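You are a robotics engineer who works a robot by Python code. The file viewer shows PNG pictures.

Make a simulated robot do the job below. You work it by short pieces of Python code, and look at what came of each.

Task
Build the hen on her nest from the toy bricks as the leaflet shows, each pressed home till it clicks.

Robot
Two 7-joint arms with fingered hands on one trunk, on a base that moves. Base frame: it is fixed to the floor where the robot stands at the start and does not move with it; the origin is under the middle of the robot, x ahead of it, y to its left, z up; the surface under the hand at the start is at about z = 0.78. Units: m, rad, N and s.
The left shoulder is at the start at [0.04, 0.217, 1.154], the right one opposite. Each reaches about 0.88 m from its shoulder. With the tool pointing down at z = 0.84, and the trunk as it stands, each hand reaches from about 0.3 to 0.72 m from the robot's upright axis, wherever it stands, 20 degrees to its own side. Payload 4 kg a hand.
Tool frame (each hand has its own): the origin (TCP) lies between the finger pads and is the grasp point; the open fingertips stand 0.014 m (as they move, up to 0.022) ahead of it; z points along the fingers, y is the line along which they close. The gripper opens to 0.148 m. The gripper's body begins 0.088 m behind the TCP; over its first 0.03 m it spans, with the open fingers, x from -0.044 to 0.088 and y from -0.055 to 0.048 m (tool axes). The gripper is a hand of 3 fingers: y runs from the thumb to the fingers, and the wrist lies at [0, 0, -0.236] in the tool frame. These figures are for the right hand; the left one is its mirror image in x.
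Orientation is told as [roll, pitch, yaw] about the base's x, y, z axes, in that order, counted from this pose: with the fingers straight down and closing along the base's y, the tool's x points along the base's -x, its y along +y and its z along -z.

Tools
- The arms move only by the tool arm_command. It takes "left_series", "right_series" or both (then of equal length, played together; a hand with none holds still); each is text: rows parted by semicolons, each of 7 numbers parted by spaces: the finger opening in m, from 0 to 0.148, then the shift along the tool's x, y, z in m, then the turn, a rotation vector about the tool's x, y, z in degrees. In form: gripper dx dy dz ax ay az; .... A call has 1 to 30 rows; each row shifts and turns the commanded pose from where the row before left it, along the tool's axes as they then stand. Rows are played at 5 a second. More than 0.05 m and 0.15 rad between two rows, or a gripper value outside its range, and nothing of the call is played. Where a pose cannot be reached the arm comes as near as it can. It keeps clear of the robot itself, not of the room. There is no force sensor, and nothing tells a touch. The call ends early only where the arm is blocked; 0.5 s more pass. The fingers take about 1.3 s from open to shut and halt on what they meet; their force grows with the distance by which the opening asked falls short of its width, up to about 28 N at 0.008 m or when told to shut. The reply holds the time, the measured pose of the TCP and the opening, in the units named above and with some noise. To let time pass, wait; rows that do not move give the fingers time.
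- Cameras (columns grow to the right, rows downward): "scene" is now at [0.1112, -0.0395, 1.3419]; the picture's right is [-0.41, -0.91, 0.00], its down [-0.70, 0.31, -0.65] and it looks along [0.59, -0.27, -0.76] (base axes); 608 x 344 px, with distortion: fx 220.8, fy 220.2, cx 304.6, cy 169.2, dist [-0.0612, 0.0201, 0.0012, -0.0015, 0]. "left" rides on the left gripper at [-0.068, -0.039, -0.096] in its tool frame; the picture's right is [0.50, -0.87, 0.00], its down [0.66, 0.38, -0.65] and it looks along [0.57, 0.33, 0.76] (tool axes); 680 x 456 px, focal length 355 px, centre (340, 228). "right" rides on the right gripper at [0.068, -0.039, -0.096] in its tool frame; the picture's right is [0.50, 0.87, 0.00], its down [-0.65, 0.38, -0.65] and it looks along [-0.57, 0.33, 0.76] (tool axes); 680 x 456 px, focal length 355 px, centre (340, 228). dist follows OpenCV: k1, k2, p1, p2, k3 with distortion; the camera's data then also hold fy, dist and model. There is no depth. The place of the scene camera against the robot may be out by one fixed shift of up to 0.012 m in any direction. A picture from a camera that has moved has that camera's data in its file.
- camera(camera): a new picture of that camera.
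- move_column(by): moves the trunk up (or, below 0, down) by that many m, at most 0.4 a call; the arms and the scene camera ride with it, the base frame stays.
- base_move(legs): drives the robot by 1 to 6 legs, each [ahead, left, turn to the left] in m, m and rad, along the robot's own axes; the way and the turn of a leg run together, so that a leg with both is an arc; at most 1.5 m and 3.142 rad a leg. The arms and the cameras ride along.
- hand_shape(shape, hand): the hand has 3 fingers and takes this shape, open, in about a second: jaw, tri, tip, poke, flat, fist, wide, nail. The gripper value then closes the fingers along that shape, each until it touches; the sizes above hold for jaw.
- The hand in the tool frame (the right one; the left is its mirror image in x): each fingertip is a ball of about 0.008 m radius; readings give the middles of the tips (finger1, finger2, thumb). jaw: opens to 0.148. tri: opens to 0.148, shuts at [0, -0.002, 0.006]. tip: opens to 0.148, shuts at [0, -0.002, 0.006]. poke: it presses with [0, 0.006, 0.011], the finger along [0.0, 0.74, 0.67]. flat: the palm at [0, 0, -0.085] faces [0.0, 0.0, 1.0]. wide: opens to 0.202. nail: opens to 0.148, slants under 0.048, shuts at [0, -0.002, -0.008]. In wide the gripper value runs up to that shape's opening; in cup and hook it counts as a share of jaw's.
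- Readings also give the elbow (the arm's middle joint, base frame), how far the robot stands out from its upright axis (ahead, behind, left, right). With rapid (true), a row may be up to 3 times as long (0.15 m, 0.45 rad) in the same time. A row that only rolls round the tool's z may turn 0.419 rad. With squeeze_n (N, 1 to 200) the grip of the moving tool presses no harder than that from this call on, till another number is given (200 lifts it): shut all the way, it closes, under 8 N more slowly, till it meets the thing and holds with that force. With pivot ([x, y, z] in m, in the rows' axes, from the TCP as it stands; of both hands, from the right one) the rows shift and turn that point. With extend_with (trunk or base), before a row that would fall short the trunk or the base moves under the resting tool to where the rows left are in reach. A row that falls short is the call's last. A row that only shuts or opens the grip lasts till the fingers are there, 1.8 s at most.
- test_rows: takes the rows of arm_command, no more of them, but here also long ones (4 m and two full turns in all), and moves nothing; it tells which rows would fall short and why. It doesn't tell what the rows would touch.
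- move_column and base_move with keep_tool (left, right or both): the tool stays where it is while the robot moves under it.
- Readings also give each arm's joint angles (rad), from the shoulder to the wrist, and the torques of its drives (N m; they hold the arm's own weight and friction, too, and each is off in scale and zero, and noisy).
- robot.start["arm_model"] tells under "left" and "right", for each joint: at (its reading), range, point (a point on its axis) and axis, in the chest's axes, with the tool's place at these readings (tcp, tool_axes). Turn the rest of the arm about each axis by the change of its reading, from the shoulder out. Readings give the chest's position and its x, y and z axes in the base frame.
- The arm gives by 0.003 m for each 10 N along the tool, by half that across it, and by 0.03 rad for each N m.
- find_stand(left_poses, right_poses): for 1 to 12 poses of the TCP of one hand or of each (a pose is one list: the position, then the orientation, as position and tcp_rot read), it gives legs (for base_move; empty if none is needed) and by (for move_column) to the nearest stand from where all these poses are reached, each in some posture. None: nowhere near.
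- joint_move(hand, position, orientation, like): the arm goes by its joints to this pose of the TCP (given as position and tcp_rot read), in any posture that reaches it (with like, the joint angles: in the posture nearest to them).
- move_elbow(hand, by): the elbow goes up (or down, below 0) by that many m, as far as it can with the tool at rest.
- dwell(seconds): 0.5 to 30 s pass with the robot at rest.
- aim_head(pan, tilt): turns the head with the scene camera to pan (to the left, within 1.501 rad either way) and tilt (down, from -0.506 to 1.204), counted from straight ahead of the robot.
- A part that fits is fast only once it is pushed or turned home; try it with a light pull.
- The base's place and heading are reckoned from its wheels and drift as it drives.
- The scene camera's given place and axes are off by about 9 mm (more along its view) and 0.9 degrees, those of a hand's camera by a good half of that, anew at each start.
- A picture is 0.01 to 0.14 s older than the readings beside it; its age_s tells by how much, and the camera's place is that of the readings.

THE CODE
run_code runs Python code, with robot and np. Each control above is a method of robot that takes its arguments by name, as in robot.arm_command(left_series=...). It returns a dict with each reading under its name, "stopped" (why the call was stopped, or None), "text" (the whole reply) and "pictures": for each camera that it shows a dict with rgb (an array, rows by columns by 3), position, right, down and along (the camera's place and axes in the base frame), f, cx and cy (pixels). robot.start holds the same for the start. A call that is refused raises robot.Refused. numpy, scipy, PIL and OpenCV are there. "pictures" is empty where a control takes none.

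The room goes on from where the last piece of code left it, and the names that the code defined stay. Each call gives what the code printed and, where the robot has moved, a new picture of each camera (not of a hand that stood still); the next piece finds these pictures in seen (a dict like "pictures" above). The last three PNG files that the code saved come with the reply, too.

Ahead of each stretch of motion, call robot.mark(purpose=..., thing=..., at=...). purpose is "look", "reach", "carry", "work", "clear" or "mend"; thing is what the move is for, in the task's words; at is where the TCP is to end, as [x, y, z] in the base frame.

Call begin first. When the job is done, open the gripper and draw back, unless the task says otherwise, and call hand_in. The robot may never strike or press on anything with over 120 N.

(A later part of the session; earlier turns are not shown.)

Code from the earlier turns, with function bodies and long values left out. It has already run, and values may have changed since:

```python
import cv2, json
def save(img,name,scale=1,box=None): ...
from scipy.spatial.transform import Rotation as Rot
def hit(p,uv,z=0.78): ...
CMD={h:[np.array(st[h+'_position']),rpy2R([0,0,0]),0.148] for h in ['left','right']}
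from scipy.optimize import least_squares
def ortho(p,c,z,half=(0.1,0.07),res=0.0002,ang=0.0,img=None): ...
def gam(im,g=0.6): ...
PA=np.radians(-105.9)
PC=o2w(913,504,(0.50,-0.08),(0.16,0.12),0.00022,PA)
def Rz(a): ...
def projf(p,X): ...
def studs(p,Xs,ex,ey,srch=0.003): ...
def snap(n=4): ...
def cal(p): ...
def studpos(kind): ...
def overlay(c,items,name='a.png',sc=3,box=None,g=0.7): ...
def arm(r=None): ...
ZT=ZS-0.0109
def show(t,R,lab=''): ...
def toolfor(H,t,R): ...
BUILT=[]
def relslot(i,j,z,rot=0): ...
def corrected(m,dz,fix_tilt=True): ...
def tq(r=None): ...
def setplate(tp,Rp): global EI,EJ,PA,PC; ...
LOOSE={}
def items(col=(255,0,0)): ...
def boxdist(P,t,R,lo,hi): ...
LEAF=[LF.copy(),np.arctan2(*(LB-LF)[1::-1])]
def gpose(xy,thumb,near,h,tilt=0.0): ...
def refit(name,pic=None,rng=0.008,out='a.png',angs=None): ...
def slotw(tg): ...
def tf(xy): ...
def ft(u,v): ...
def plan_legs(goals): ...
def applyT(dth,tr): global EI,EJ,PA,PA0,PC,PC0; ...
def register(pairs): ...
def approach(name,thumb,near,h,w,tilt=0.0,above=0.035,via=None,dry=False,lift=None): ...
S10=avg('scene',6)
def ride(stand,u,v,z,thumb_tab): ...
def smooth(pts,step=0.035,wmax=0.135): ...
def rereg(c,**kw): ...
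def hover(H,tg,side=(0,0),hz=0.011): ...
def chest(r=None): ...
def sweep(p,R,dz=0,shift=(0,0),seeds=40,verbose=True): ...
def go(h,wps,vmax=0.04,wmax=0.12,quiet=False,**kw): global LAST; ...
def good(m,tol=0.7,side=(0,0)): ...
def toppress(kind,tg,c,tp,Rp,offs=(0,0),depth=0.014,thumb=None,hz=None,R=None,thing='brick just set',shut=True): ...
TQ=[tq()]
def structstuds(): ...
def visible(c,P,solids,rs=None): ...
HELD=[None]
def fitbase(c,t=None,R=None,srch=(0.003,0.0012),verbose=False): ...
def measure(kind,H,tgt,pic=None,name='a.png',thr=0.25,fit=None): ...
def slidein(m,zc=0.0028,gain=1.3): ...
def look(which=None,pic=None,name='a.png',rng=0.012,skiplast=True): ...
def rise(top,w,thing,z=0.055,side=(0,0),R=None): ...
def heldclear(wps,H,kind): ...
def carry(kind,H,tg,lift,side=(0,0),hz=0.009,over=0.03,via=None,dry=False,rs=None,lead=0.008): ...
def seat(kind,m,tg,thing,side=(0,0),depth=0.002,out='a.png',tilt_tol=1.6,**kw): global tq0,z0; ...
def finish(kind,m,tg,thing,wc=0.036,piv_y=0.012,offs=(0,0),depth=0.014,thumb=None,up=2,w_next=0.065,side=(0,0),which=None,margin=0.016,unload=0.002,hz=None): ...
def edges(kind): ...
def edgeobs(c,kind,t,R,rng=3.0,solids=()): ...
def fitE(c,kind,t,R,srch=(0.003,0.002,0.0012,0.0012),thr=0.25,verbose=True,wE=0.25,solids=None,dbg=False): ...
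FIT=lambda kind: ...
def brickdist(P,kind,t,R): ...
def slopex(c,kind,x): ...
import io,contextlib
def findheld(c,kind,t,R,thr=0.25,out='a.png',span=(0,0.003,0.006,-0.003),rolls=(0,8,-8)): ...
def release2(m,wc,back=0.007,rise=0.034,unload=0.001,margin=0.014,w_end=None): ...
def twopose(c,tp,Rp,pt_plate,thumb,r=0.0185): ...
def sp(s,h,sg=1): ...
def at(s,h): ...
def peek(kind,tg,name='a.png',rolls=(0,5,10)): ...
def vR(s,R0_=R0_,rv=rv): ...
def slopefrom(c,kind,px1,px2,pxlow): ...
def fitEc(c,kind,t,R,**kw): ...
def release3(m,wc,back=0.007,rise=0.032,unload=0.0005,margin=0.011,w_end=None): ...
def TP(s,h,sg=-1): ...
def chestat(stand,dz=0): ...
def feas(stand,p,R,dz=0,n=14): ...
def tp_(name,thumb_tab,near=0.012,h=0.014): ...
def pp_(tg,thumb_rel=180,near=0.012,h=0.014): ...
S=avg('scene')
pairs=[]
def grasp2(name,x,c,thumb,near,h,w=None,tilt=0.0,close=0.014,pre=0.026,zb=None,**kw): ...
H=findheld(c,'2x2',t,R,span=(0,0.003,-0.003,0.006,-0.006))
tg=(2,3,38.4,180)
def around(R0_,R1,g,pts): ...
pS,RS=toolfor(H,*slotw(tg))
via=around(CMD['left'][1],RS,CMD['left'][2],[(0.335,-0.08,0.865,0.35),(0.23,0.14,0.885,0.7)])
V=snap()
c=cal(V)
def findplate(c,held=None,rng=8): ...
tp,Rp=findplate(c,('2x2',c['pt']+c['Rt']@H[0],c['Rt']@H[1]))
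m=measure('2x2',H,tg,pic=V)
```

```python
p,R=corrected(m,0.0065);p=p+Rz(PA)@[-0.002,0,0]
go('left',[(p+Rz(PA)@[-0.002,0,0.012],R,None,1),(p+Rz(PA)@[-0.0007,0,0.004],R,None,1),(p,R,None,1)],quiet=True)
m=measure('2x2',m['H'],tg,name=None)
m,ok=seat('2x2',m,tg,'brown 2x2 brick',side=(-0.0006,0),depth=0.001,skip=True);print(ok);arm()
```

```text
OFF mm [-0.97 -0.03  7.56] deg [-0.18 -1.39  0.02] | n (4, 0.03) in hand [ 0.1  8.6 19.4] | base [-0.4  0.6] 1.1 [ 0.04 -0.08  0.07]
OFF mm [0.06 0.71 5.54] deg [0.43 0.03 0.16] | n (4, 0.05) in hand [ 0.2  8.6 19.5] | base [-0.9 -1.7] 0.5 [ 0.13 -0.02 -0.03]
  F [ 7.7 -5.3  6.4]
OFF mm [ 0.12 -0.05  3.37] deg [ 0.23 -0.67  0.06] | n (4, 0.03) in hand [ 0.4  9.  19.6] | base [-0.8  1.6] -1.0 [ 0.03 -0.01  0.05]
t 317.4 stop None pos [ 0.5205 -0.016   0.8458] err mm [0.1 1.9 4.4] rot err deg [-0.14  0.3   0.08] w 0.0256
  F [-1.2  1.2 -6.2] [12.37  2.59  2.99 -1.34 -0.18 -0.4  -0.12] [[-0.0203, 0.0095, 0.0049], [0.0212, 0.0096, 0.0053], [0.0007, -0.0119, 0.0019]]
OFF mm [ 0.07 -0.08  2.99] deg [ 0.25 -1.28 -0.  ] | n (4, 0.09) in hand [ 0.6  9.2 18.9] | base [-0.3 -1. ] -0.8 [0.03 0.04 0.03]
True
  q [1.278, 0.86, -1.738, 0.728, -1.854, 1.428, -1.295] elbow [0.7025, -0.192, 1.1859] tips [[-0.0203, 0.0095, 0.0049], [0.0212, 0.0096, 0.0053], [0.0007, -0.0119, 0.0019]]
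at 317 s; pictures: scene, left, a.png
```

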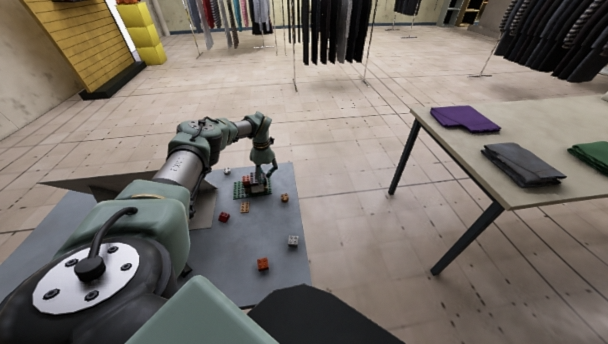

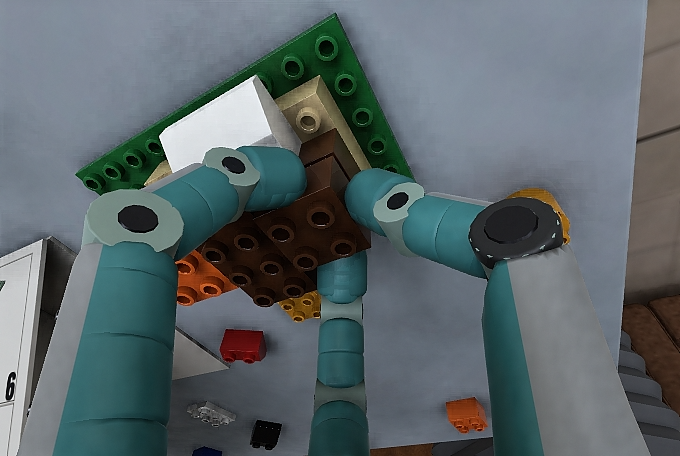

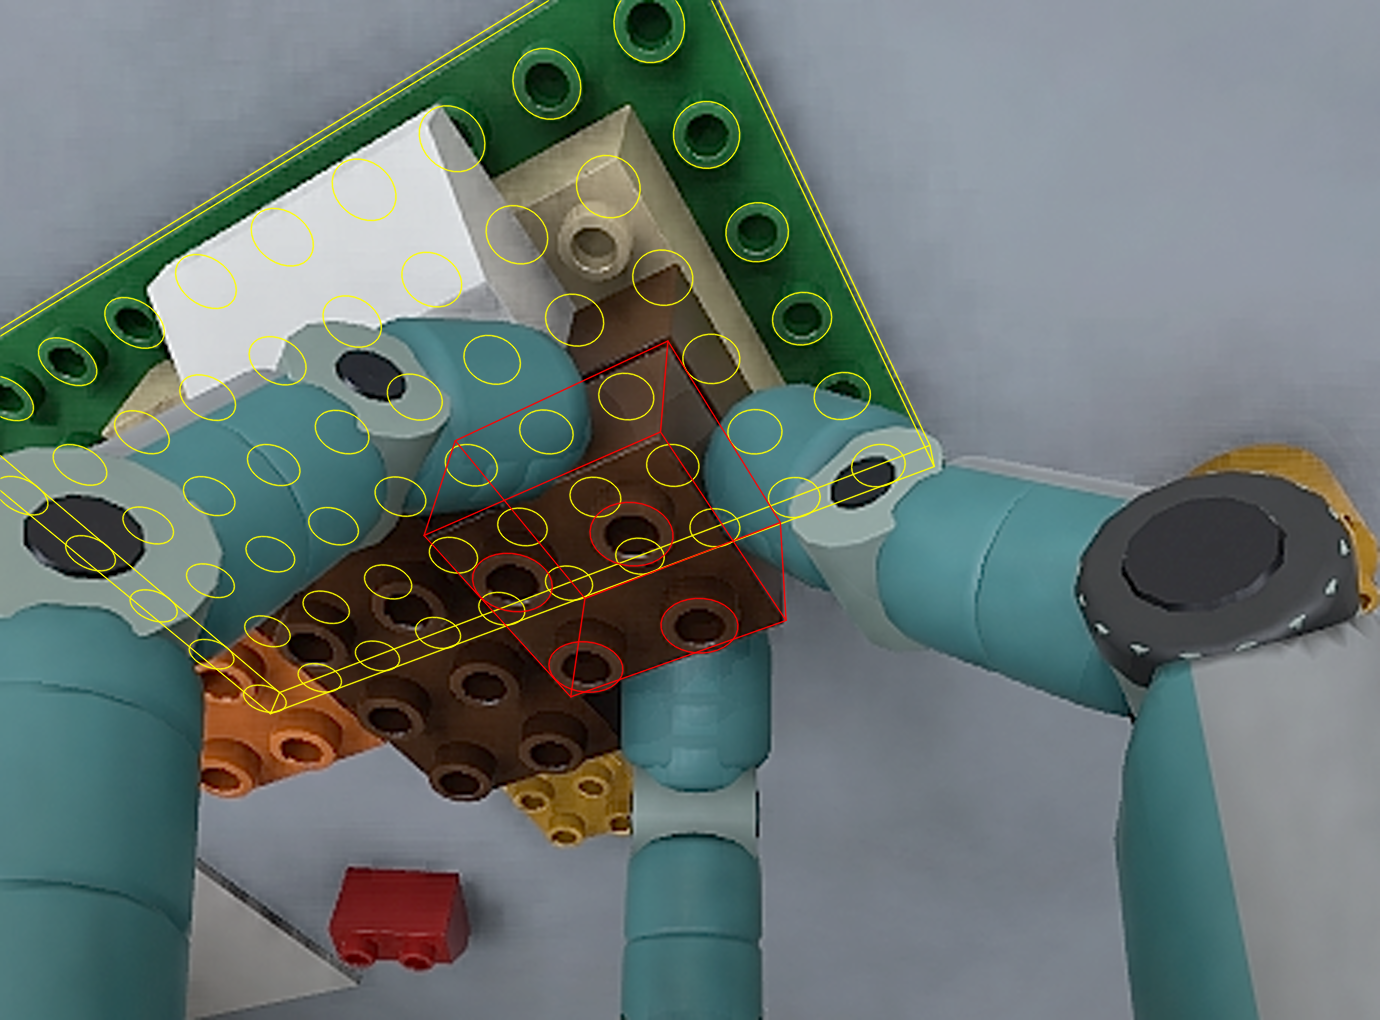

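```python
def finish3(kind,m,tg,thing,wc=0.036,back=0.005,offs=(0,0),depth=0.012,thumb=None,w_next=0.056,side=(0,0),which=None,margin=0.011,hz=None,R=None,rz=0.032,z=0.055):
    BUILT.append((kind,tg))
    robot.mark(purpose='clear',thing=thing,at=(m['c']['pt']+[0,0,0.03]).tolist())
    release3(m,wc,back=back,rise=rz,margin=margin,w_end=wc+0.004)
    c,tp,Rp,o=look(name=None);k=len(BUILT)-1
    if k not in o or np.hypot(*o[k][0][:2])>1.0 or o[k][0][2]>4.2: print('brick is off');return c,tp,Rp,o
    TQ[0]=tq();top,Rv=toppress(kind,tg,c,tp,Rp,offs,depth,thumb,thing=thing,hz=hz,R=R)
    rise(top,w_next,thing,side=side,z=z)
    return look(which)
c,tp,Rp,o=finish3('2x2',m,tg,'brown 2x2 brick',back=0.006,thumb=PA+np.pi,which=[9,8,7])
```

```text
t 319.4 stop None pos [ 0.5203 -0.0135  0.876 ] err mm [-1.8  0.4 -1.4] rot err deg [-0.14  0.3  -0.04] w 0.0412
  q [1.353, 0.904, -1.763, 0.827, -1.89, 1.485, -1.262] elbow [0.6977, -0.2036, 1.2086] tips [[-0.0247, 0.0134, 0.0059], [0.0234, 0.0134, 0.0057], [0.0008, -0.0277, 0.0056]]
structure n 22 plate frame mm [-1.51  1.   -1.02] rpy [ 0.1  -0.02  0.  ]
  2x2 (2, 3, 38.4, 180) n 4 px 0.19 off [0.97 1.18 1.45] deg [ 1.02 -2.14  0.04]
brick is off
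at 319 s; pictures: scene, left
```

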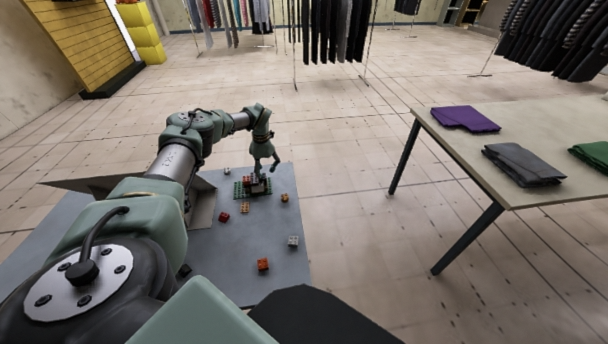

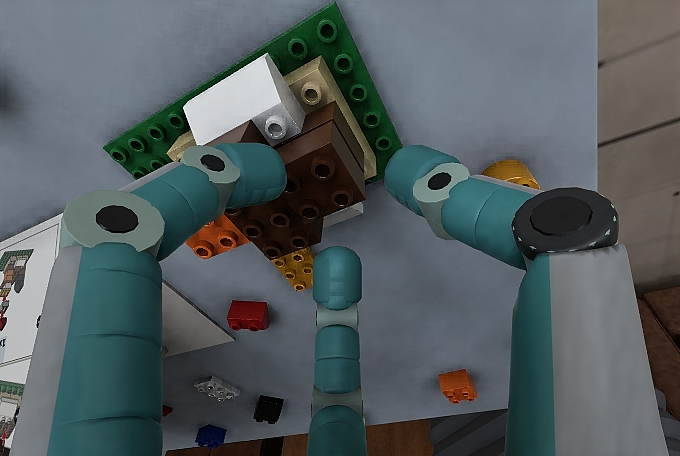

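```python
def seatfit(c,tp,Rp,kind,tg,z=0.002,thr=0.3,name=None):
    """brick assumed on its studs: height and tilt only"""
    ts,Rs=relslot(*tg);S=studpos(kind);t,R=tp+Rp@(ts+[0,0,z]),Rp@Rs
    vis=visible(c,S@R.T+t,[(k,*slotw(t_)) for k,t_ in BUILT if t_!=tg])
    o=studs(c,S@R.T+t,R[:,0],R[:,1],0.003);mk=(o[:,2]>thr)&vis
    def T(y): return tp+Rp@(ts+[0,0,y[0]]),Rp@Rot.from_rotvec([y[1],y[2],0]).as_matrix()@Rs
    def f(y):
        t,R=T(y);return np.r_[(projf(c,S[mk]@R.T+t)-o[mk,:2]).ravel(),y[1:]*0.5]
    s=least_squares(f,[z,0,0],x_scale=[.001,.03,.03]);res=np.hypot(*s.fun[:-2].reshape(-1,2).T)
    print('  seatfit',kind,tg,'n',mk.sum(),'z',round(s.x[0]*1000,2),'tilt',np.degrees(s.x[1:]).round(1),'px',res.round(2))
    if name: overlay(c,[(kind,*T(s.x),(255,0,0))],name)
    return s.x,res
y,res=seatfit(c,tp,Rp,'2x2',tg,name='a.png')
```

```text
seatfit 2x2 (2, 3, 38.4, 180) n 3 z 2.92 tilt [ 0.4 -1.3] px [0.05 0.06 0.06]
at 319 s; pictures: a.png
```

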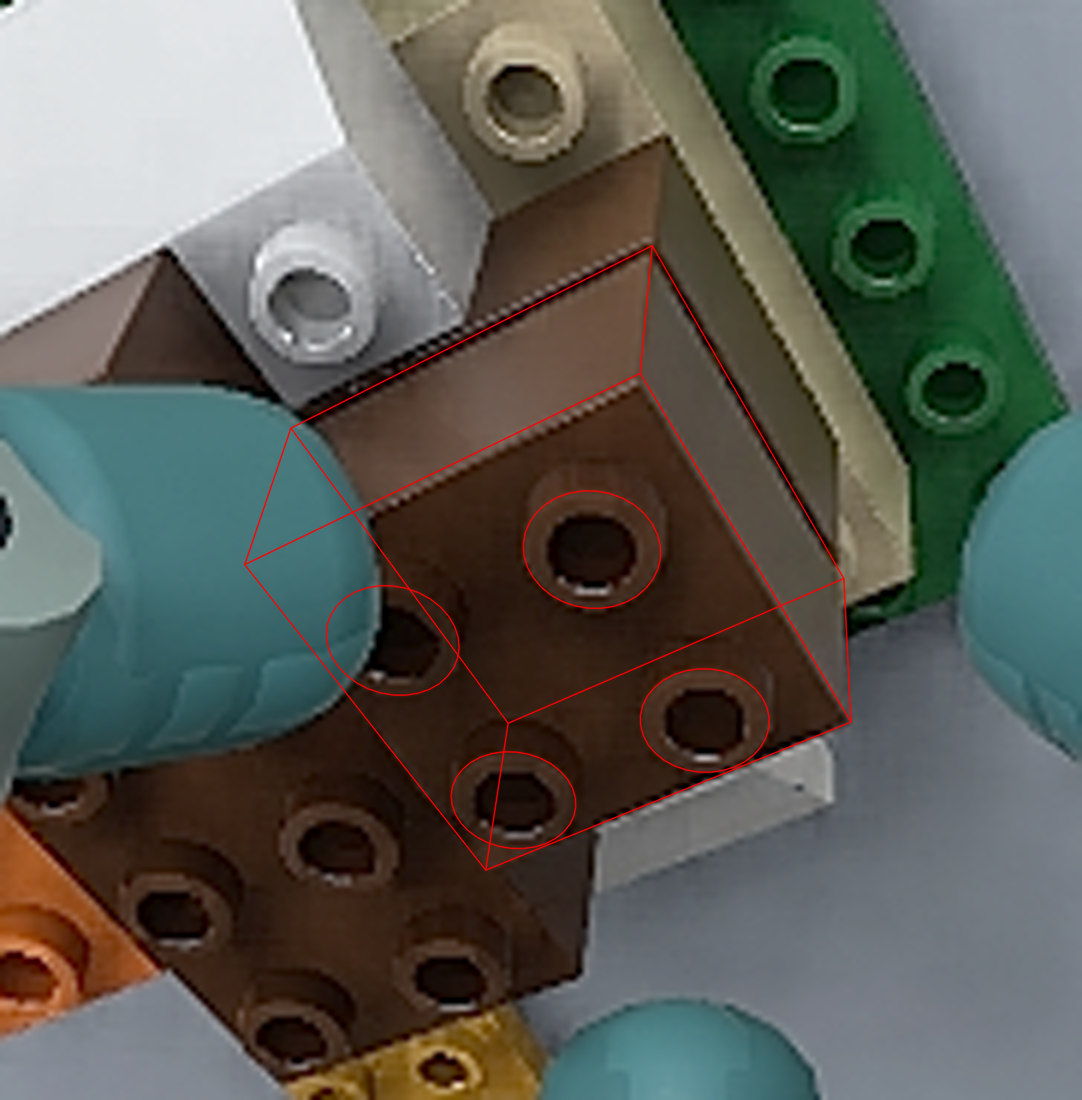

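```python
def presshome(kind,tg,c,tp,Rp,thing,offs=(0,0),depth=0.012,thumb=None,w_next=0.056,side=(0,0),which=None,hz=None,R=None,z=0.055):
    TQ[0]=tq();top,Rv=toppress(kind,tg,c,tp,Rp,offs,depth,thumb,thing=thing,hz=hz,R=R)
    rise(top,w_next,thing,side=side,z=z)
    c,tp,Rp,o=look(which);seatfit(c,tp,Rp,kind,tg,z=0.0005);return c,tp,Rp,o
def finish3(kind,m,tg,thing,wc=0.036,back=0.005,margin=0.011,rz=0.032,**kw):
    BUILT.append((kind,tg))
    robot.mark(purpose='clear',thing=thing,at=(m['c']['pt']+[0,0,0.03]).tolist())
    release3(m,wc,back=back,rise=rz,margin=margin,w_end=wc+0.004)
    c,tp,Rp,o=look(name=None);y,res=seatfit(c,tp,Rp,kind,tg)
    if len(res)<2 or res.max()>0.5 or y[0]>0.004: print('brick is off');return c,tp,Rp,o
    return presshome(kind,tg,c,tp,Rp,thing,**kw)
c,tp,Rp,o=presshome('2x2',tg,c,tp,Rp,'brown 2x2 brick',thumb=PA+np.pi,which=[9,8,7])
```

```text
t 322.1 stop None pos [ 0.5176 -0.0235  0.8628] err mm [-1.6  2.2 12.5] rot err deg [0.29 0.81 0.4 ] w 0.0001
  F [  5.1  -1.6 -16.3] [[-0.0053, 0.0051, 0.0067], [0.0053, 0.0043, 0.0064], [0.0002, -0.0028, 0.0049]]
  q [1.4, 1.005, -1.745, 0.962, -1.899, 1.485, -1.258] elbow [0.6856, -0.2395, 1.2271] tips [[-0.0308, 0.0187, 0.0047], [0.0305, 0.0173, 0.0066], [0.0004, -0.0367, 0.0058]]
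structure n 21 plate frame mm [ 1.16 -0.63 -0.3 ] rpy [ 0.07  0.08 -0.04]
  2x2 (2, 3, 38.4, 180) n 4 px 0.02 off [ 0.03 -0.09 -0.07] deg [-0.17 -0.    0.08]
  2x4 (4, 3, 38.4, 180) n 6 px 0.08 off [-0.19 -0.15  0.22] deg [-0.13  0.16 -0.  ]
  2x2 (6, 3, 38.4, 0) n 2 px 0.0 off [-0.49 -0.42  0.61] deg [-0.29  0.59  0.34]
  seatfit 2x2 (2, 3, 38.4, 180) n 4 z -0.14 tilt [-0.   0.1] px [0.04 0.07 0.06 0.03]
at 324 s; pictures: scene, left, a.png
```

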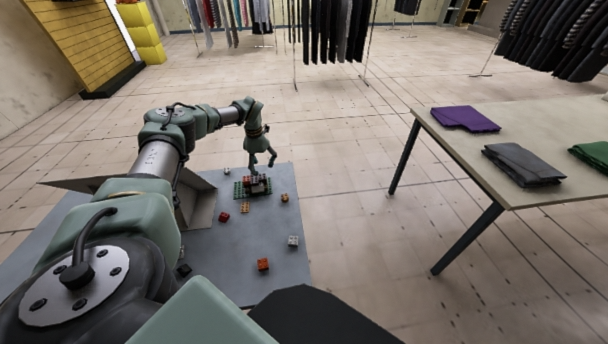

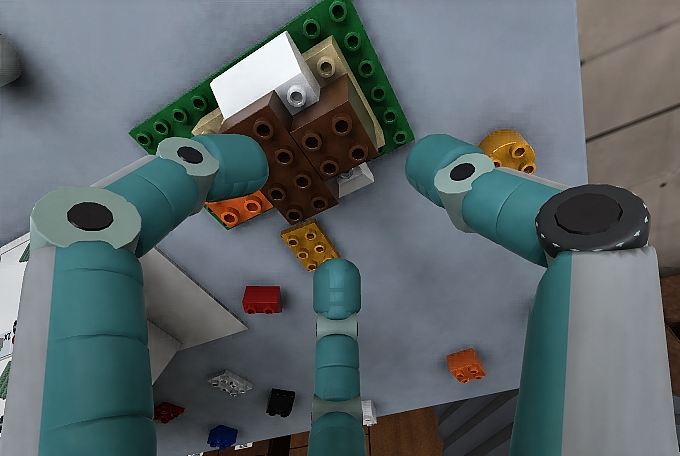

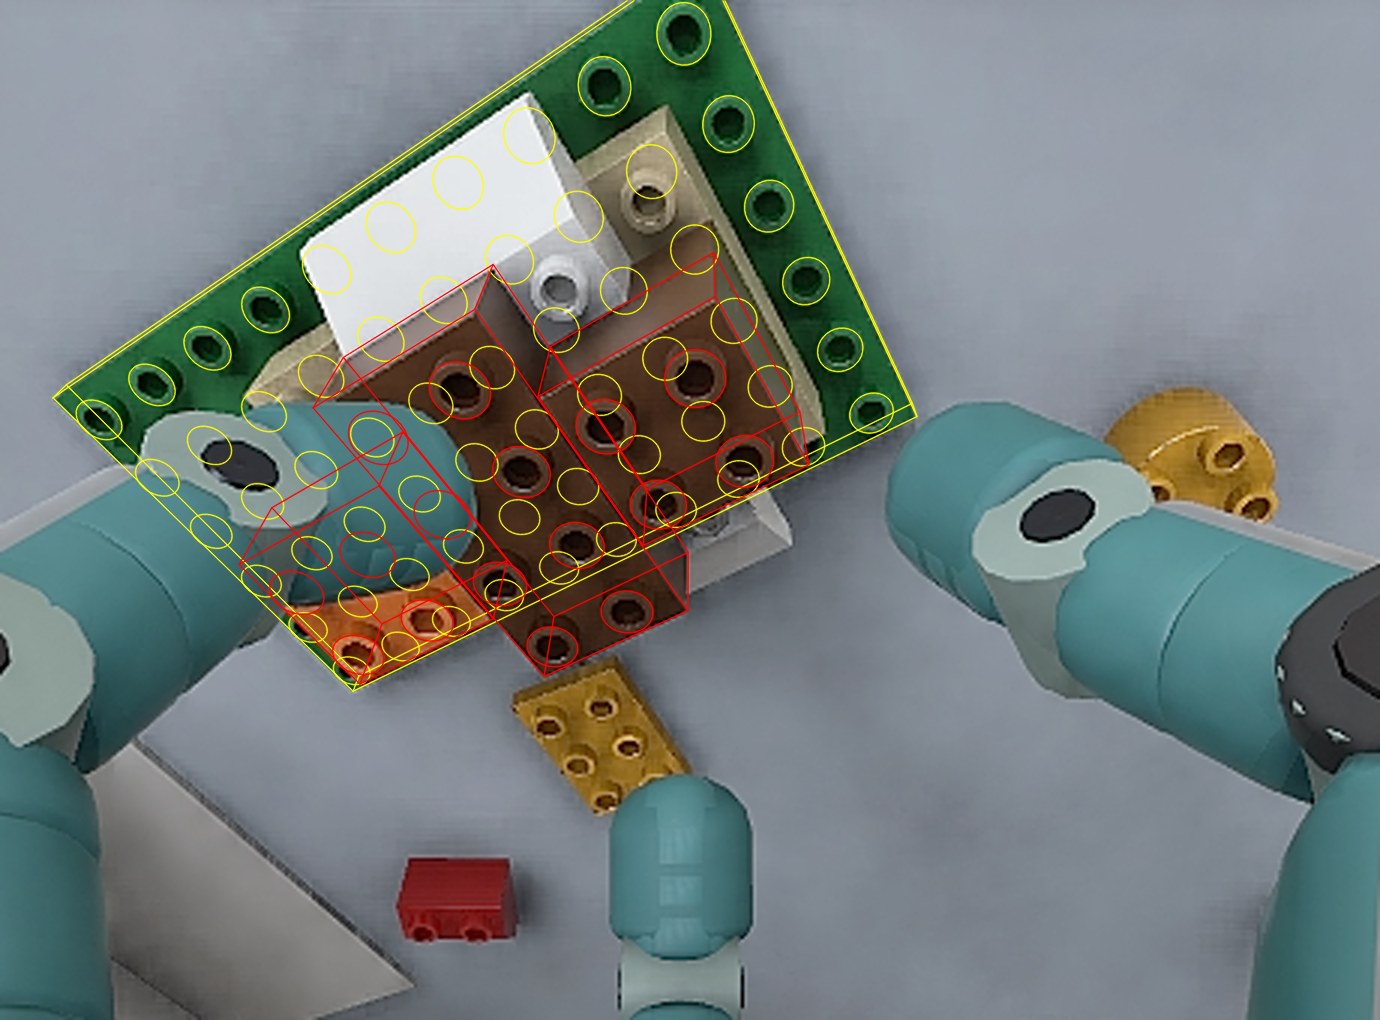

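```python
ims=[]
for k in('V9','V10','V11','V12','VS','V8'):
    P=globals()[k];im=np.ascontiguousarray(gam(P['rgb'])).astype(np.uint8).copy()
    im=cv2.resize(im,(680,456));cv2.putText(im,k,(5,20),0,0.7,(255,0,0),2);ims.append(im)
save(np.vstack([np.hstack(ims[:3]),np.hstack(ims[3:])]),'a.png',1)
save(gam(S10['rgb']),'b.png',8,box=(170,150,330,270))
save(gam(S['rgb']),'c.png',2)
```

```text
at 324 s; pictures: b.png, c.png
```

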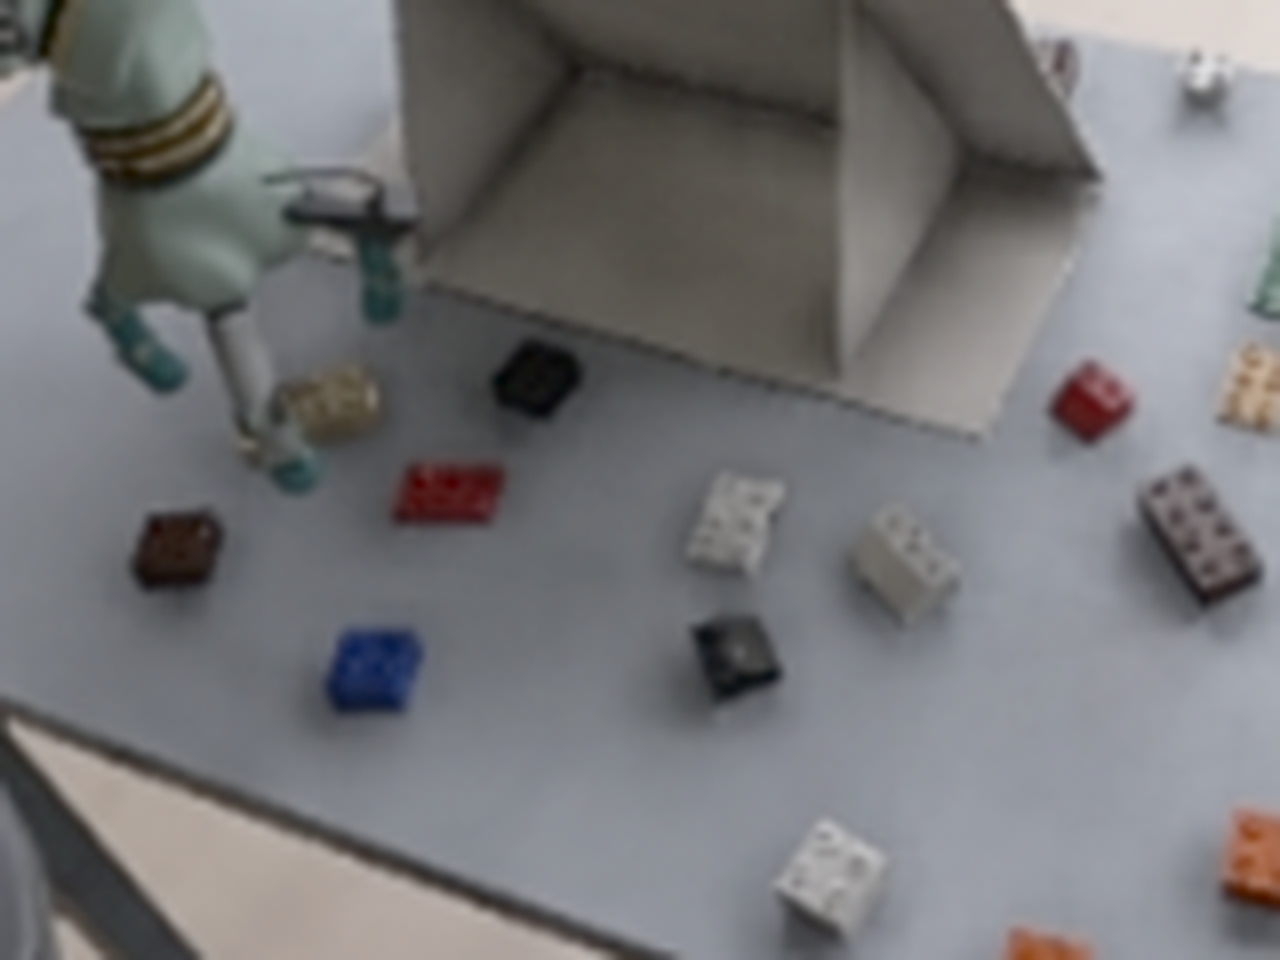

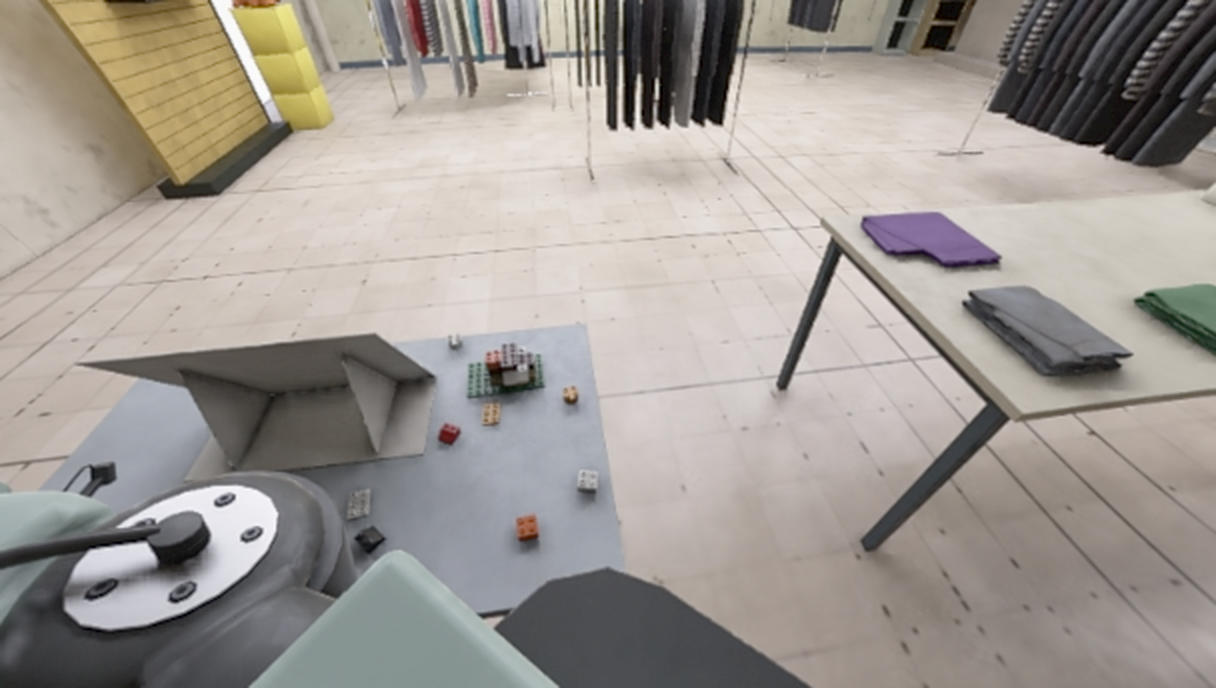

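```python
def s10(px,z): return hit(S10,(170+px[0]/8-0.44,150+px[1]/8-0.44),ZT+z)[0][:2]
A=np.array([s10((377,657),0.02),s10((180,538),0.02),s10((738,645),0.016),s10((832,868),0.02)])
B=np.array([LOOSE['blue'][1],pairs[0][1],LOOSE['bslope'][1],LOOSE['white3'][1]])
a=A-A.mean(0);b=B-B.mean(0);dth=np.arctan2((a[:,0]*b[:,1]-a[:,1]*b[:,0]).sum(),(a*b).sum());tr=B.mean(0)-Rz(dth)[:2,:2]@A.mean(0)
f10=lambda px,z:tf(Rz(dth)[:2,:2]@s10(px,z)+tr)
print(np.degrees(dth),((A@Rz(dth)[:2,:2].T+tr-B)*1000).round(1).tolist())
print('black',f10((538,370),0.02),tf(LOOSE['black'][1]),'redp',f10((449,490),0.007),tf(LOOSE['redp'][1]))
print('corners',[f10(p,0.0192).round(3) for p in[(492,378),(530,341),(583,358),(548,398)]])
print('rib feet',f10((422,275),0.002),f10((843,380),0.002),'foot corner',f10((984,437),0.002),f10((1100,185),0.002))
im=ortho(S10,s10((538,370),0.02),ZT+0.019,half=(0.1,0.1),res=0.0003,ang=LEAF[1]-dth)
save(gam(im if not isinstance(im,tuple) else im[0],0.7),'a.png',1)
Sn=S
for px,z in[((233,469),0.002),((377,452),0.002),((422,454),0.002),((433,378),0.002)]: print(tf(hit(Sn,(px[0]/2-0.25,px[1]/2-0.25),ZT+z)[0][:2]).round(3))
print('top',[tf(hit(Sn,(px[0]/2-0.25,px[1]/2-0.25),ZT+0.252)[0][:2]).round(3) for px in[(80,364),(375,334)]])
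```

```text
-0.34600429760684054 [[0.6, 1.1], [2.6, 6.7], [-0.4, -1.9], [-2.7, -5.9]]
black [ 0.2366 -0.2254] [ 0.2321 -0.2236] redp [ 0.3062 -0.2344] [ 0.3062 -0.2246]
corners [array([ 0.248, -0.245]), array([ 0.221, -0.24 ]), array([ 0.222, -0.209]), array([ 0.25 , -0.212])]
rib feet [ 0.1881 -0.3314] [ 0.18   -0.0888] foot corner [ 0.1902 -0.0092] [ 0.0051 -0.0123]
[ 0.174 -0.326]
[ 0.172 -0.077]
[0.187 0.005]
[ 0.002 -0.001]
top [array([ 0.144, -0.403]), array([0.141, 0.001])]
at 324 s; pictures: a.png
```

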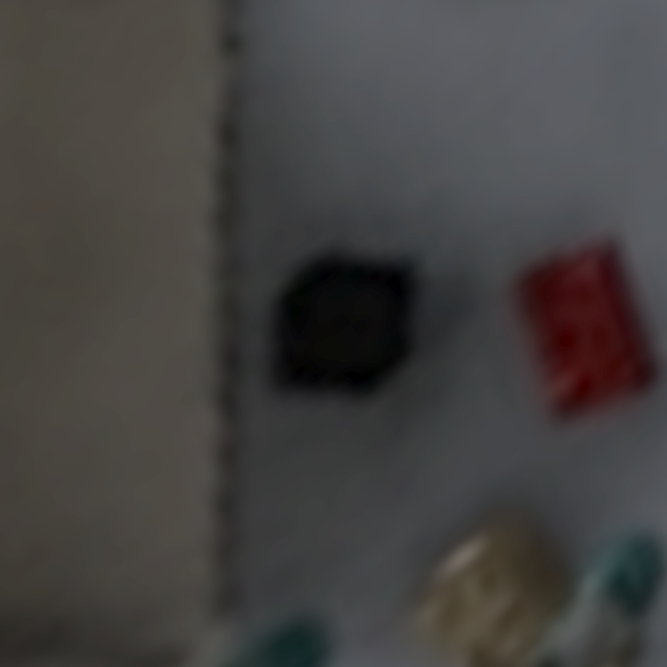

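```python
LOOSE['black'][1]=ft(0.234,-0.224);LOOSE['black'][2]=LEAF[1]+np.radians(-4);LOOSE['redp'][2]=LEAF[1]+np.radians(20)
def leafdist(P):
    t,a=LEAF;R=Rz(a)
    Rs=R@Rot.from_euler('y',-57.4,degrees=True).as_matrix()
    D=boxdist(P,t,Rs,np.array([0,-0.422,-0.005]),np.array([0.299,0,0.003]))
    D=np.minimum(D,boxdist(P,t,R,np.array([0,-0.422,0]),np.array([0.19,0,0.003])))
    for v in(-0.083,-0.333):
        for z0_,z1_,u1 in[(0,0.07,0.185),(0.07,0.14,0.17),(0.14,0.21,0.155)]:
            D=np.minimum(D,boxdist(P,t,R,np.array([0.08,v-0.008,z0_]),np.array([u1,v+0.008,z1_])))
    return D
th=LOOSE['or1'][2];print(np.degrees(th-LEAF[1]))
g=gpose(LOOSE['or1'][1],th,0.013,0.0135)
robot.mark(purpose='reach',thing='second orange 2x2 brick',at=g[0].tolist())
r=approach('or1',th,0.013,0.0135,0.056,lift=0.885)
if r:
    pic=snap();x,c,scv=refit('or1',pic,0.012,out=None)
    overlay(c,[('2x2',np.r_[x[:2],x[2]-0.0237],Rz(x[3]),(0,255,0))]+items(),'a.png',sc=2,box=(0,0,680,456))
```

```text
95.3914728187407
9 rows [(22.3, 'or1', 'f2', 8), (33.5, 'or1', 'f2', 7)] at grip [(42.2, 'white1', 'th'), (123.8, 'white3', 'f2'), (166.2, 'yel', 'f1')]
every row is in reach
t 326.6 stop None pos [ 0.842  -0.1298  0.8319] err mm [ 0.4  1.7 -2.2] rot err deg [0.07 0.28 0.03] w 0.0563
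  q [1.119, 1.22, -1.874, 2.314, -2.621, 1.391, 0.133] elbow [0.6898, -0.3282, 1.1922] tips [[-0.0308, 0.0187, 0.0047], [0.0305, 0.0173, 0.0066], [0.0004, -0.0367, 0.0058]]
fit [ 0.8386 -0.1437  0.8028] 76.93 n [4] rms px 0.04
or1 score 0.43 moved mm [-0.1  0.4] deg 0.2 dz -0.5
at 327 s; pictures: scene, left, a.png
```

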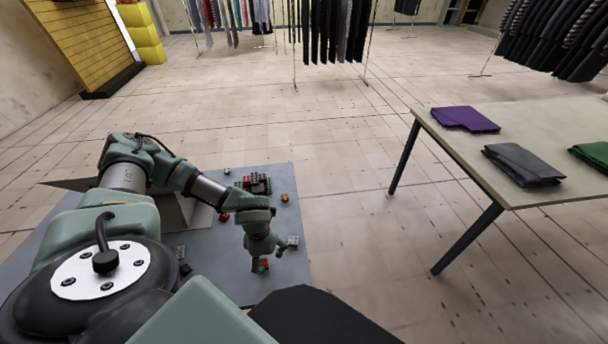

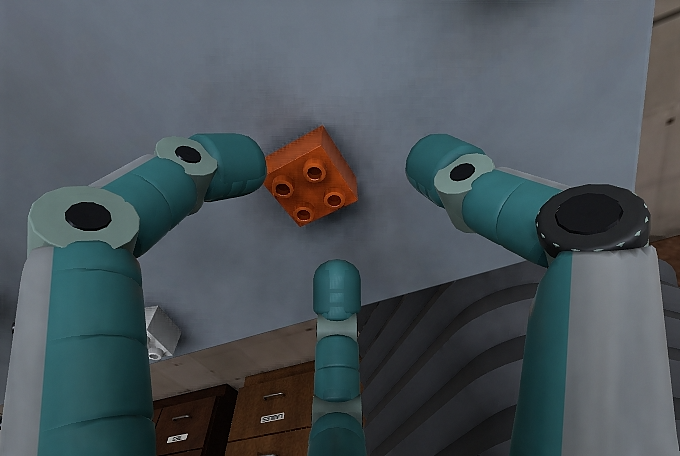

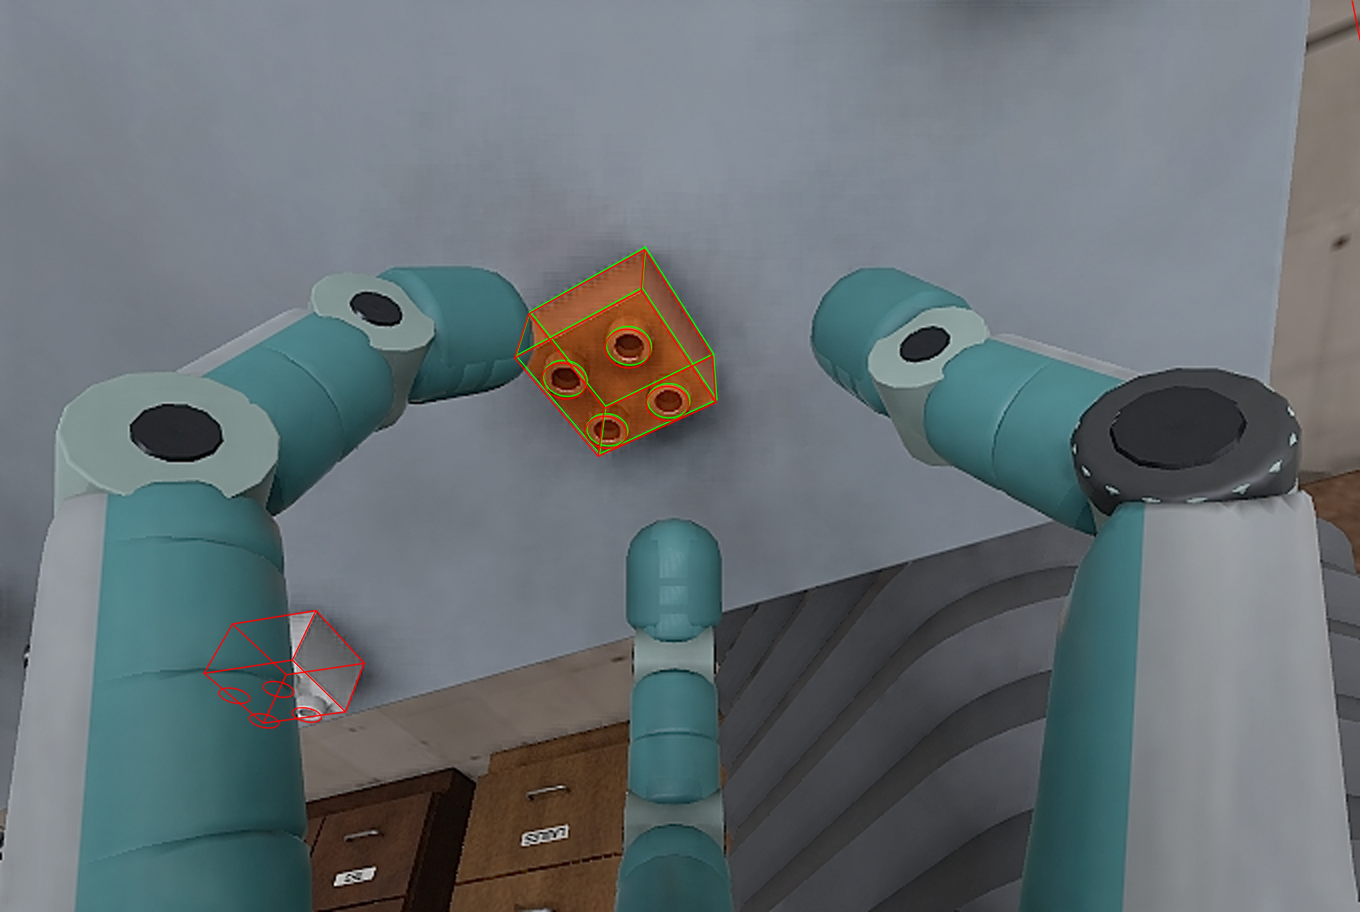

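```python
pic,c,t,R=grasp2('or1',x,c,x[3],0.013,0.0135,close=0.014,squeeze_n=12)
H=findheld(c,'2x2',t,R,span=(-0.003,0,-0.006,0.003),out='b.png')
tilt=np.degrees(np.arcsin(H[1][:2,2]))
if abs(tilt[0])<2 and abs(tilt[1])<8 and 0.005<H[0][1]<0.013:
    LOOSE.pop('or1');tg=(6,3,57.6,180)
    pS,RS=toolfor(H,*slotw(tg));robot.mark(purpose='carry',thing='second orange 2x2 brick',at=pS.tolist())
    r=carry('2x2',H,tg,0.05,hz=0.009,over=0.018,rs=[0.023,0.023,0.013],lead=0.012)
    if r: m=measure('2x2',H,tg)
```

```text
t 329.2 stop None pos [ 0.8419 -0.1323  0.7988] err mm [-0.9  1.3 -2.7] rot err deg [-0.15  0.04 -0.14] w 0.0326
  q [1.08, 1.183, -1.923, 2.241, -2.642, 1.3, 0.176] elbow [0.6938, -0.3208, 1.1749] tips [[-0.0206, 0.0073, 0.0038], [0.021, 0.0074, 0.0035], [-0.0003, -0.0149, 0.0014]]
held: n 4 max px 0.01 edges (0, 1) in hand [ 0.4  5.6 17.7] tilt [0.2 4.8]
13 rows [(6.5, "('2x4', (4, 3, 38.4, 180))", 'th', 11), (8.6, "('2x2', (6, 3, 38.4, 0))", 'th', 11)] held (np.float64(16.4), '(6, 3, 38.4, 0)', 10) end [(-1.6, "('2x4', (4, 3, 38.4, 180))", 'th'), (1.7, "('2x2', (6, 3, 38.4, 0))", 'f2'), (16.4, "('2x3', (5.5, 3, 19.2, 90))", 'th')]
every row is in reach
t 333.1 stop None pos [ 0.502  -0.079   0.8682] err mm [ 0.3  1.6 -1.6] rot err deg [-0.21  0.59 -0.16] w 0.0322
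  q [1.351, 1.04, -1.81, 0.934, -1.887, 1.433, -1.311] elbow [0.6844, -0.2521, 1.2101] tips [[-0.0206, 0.0073, 0.0038], [0.0209, 0.0088, 0.0043], [-0.0003, -0.0149, 0.0014]]
OFF mm [-0.68 -0.5   8.1 ] deg [-0.07  0.3  -0.25] | n (4, 0.08) in hand [ 0.4  5.5 17.9] | base [-1.3 -0.8] 0.4 [0.03 0.01 0.05]
at 333 s; pictures: scene, left, b.png, a.png
```

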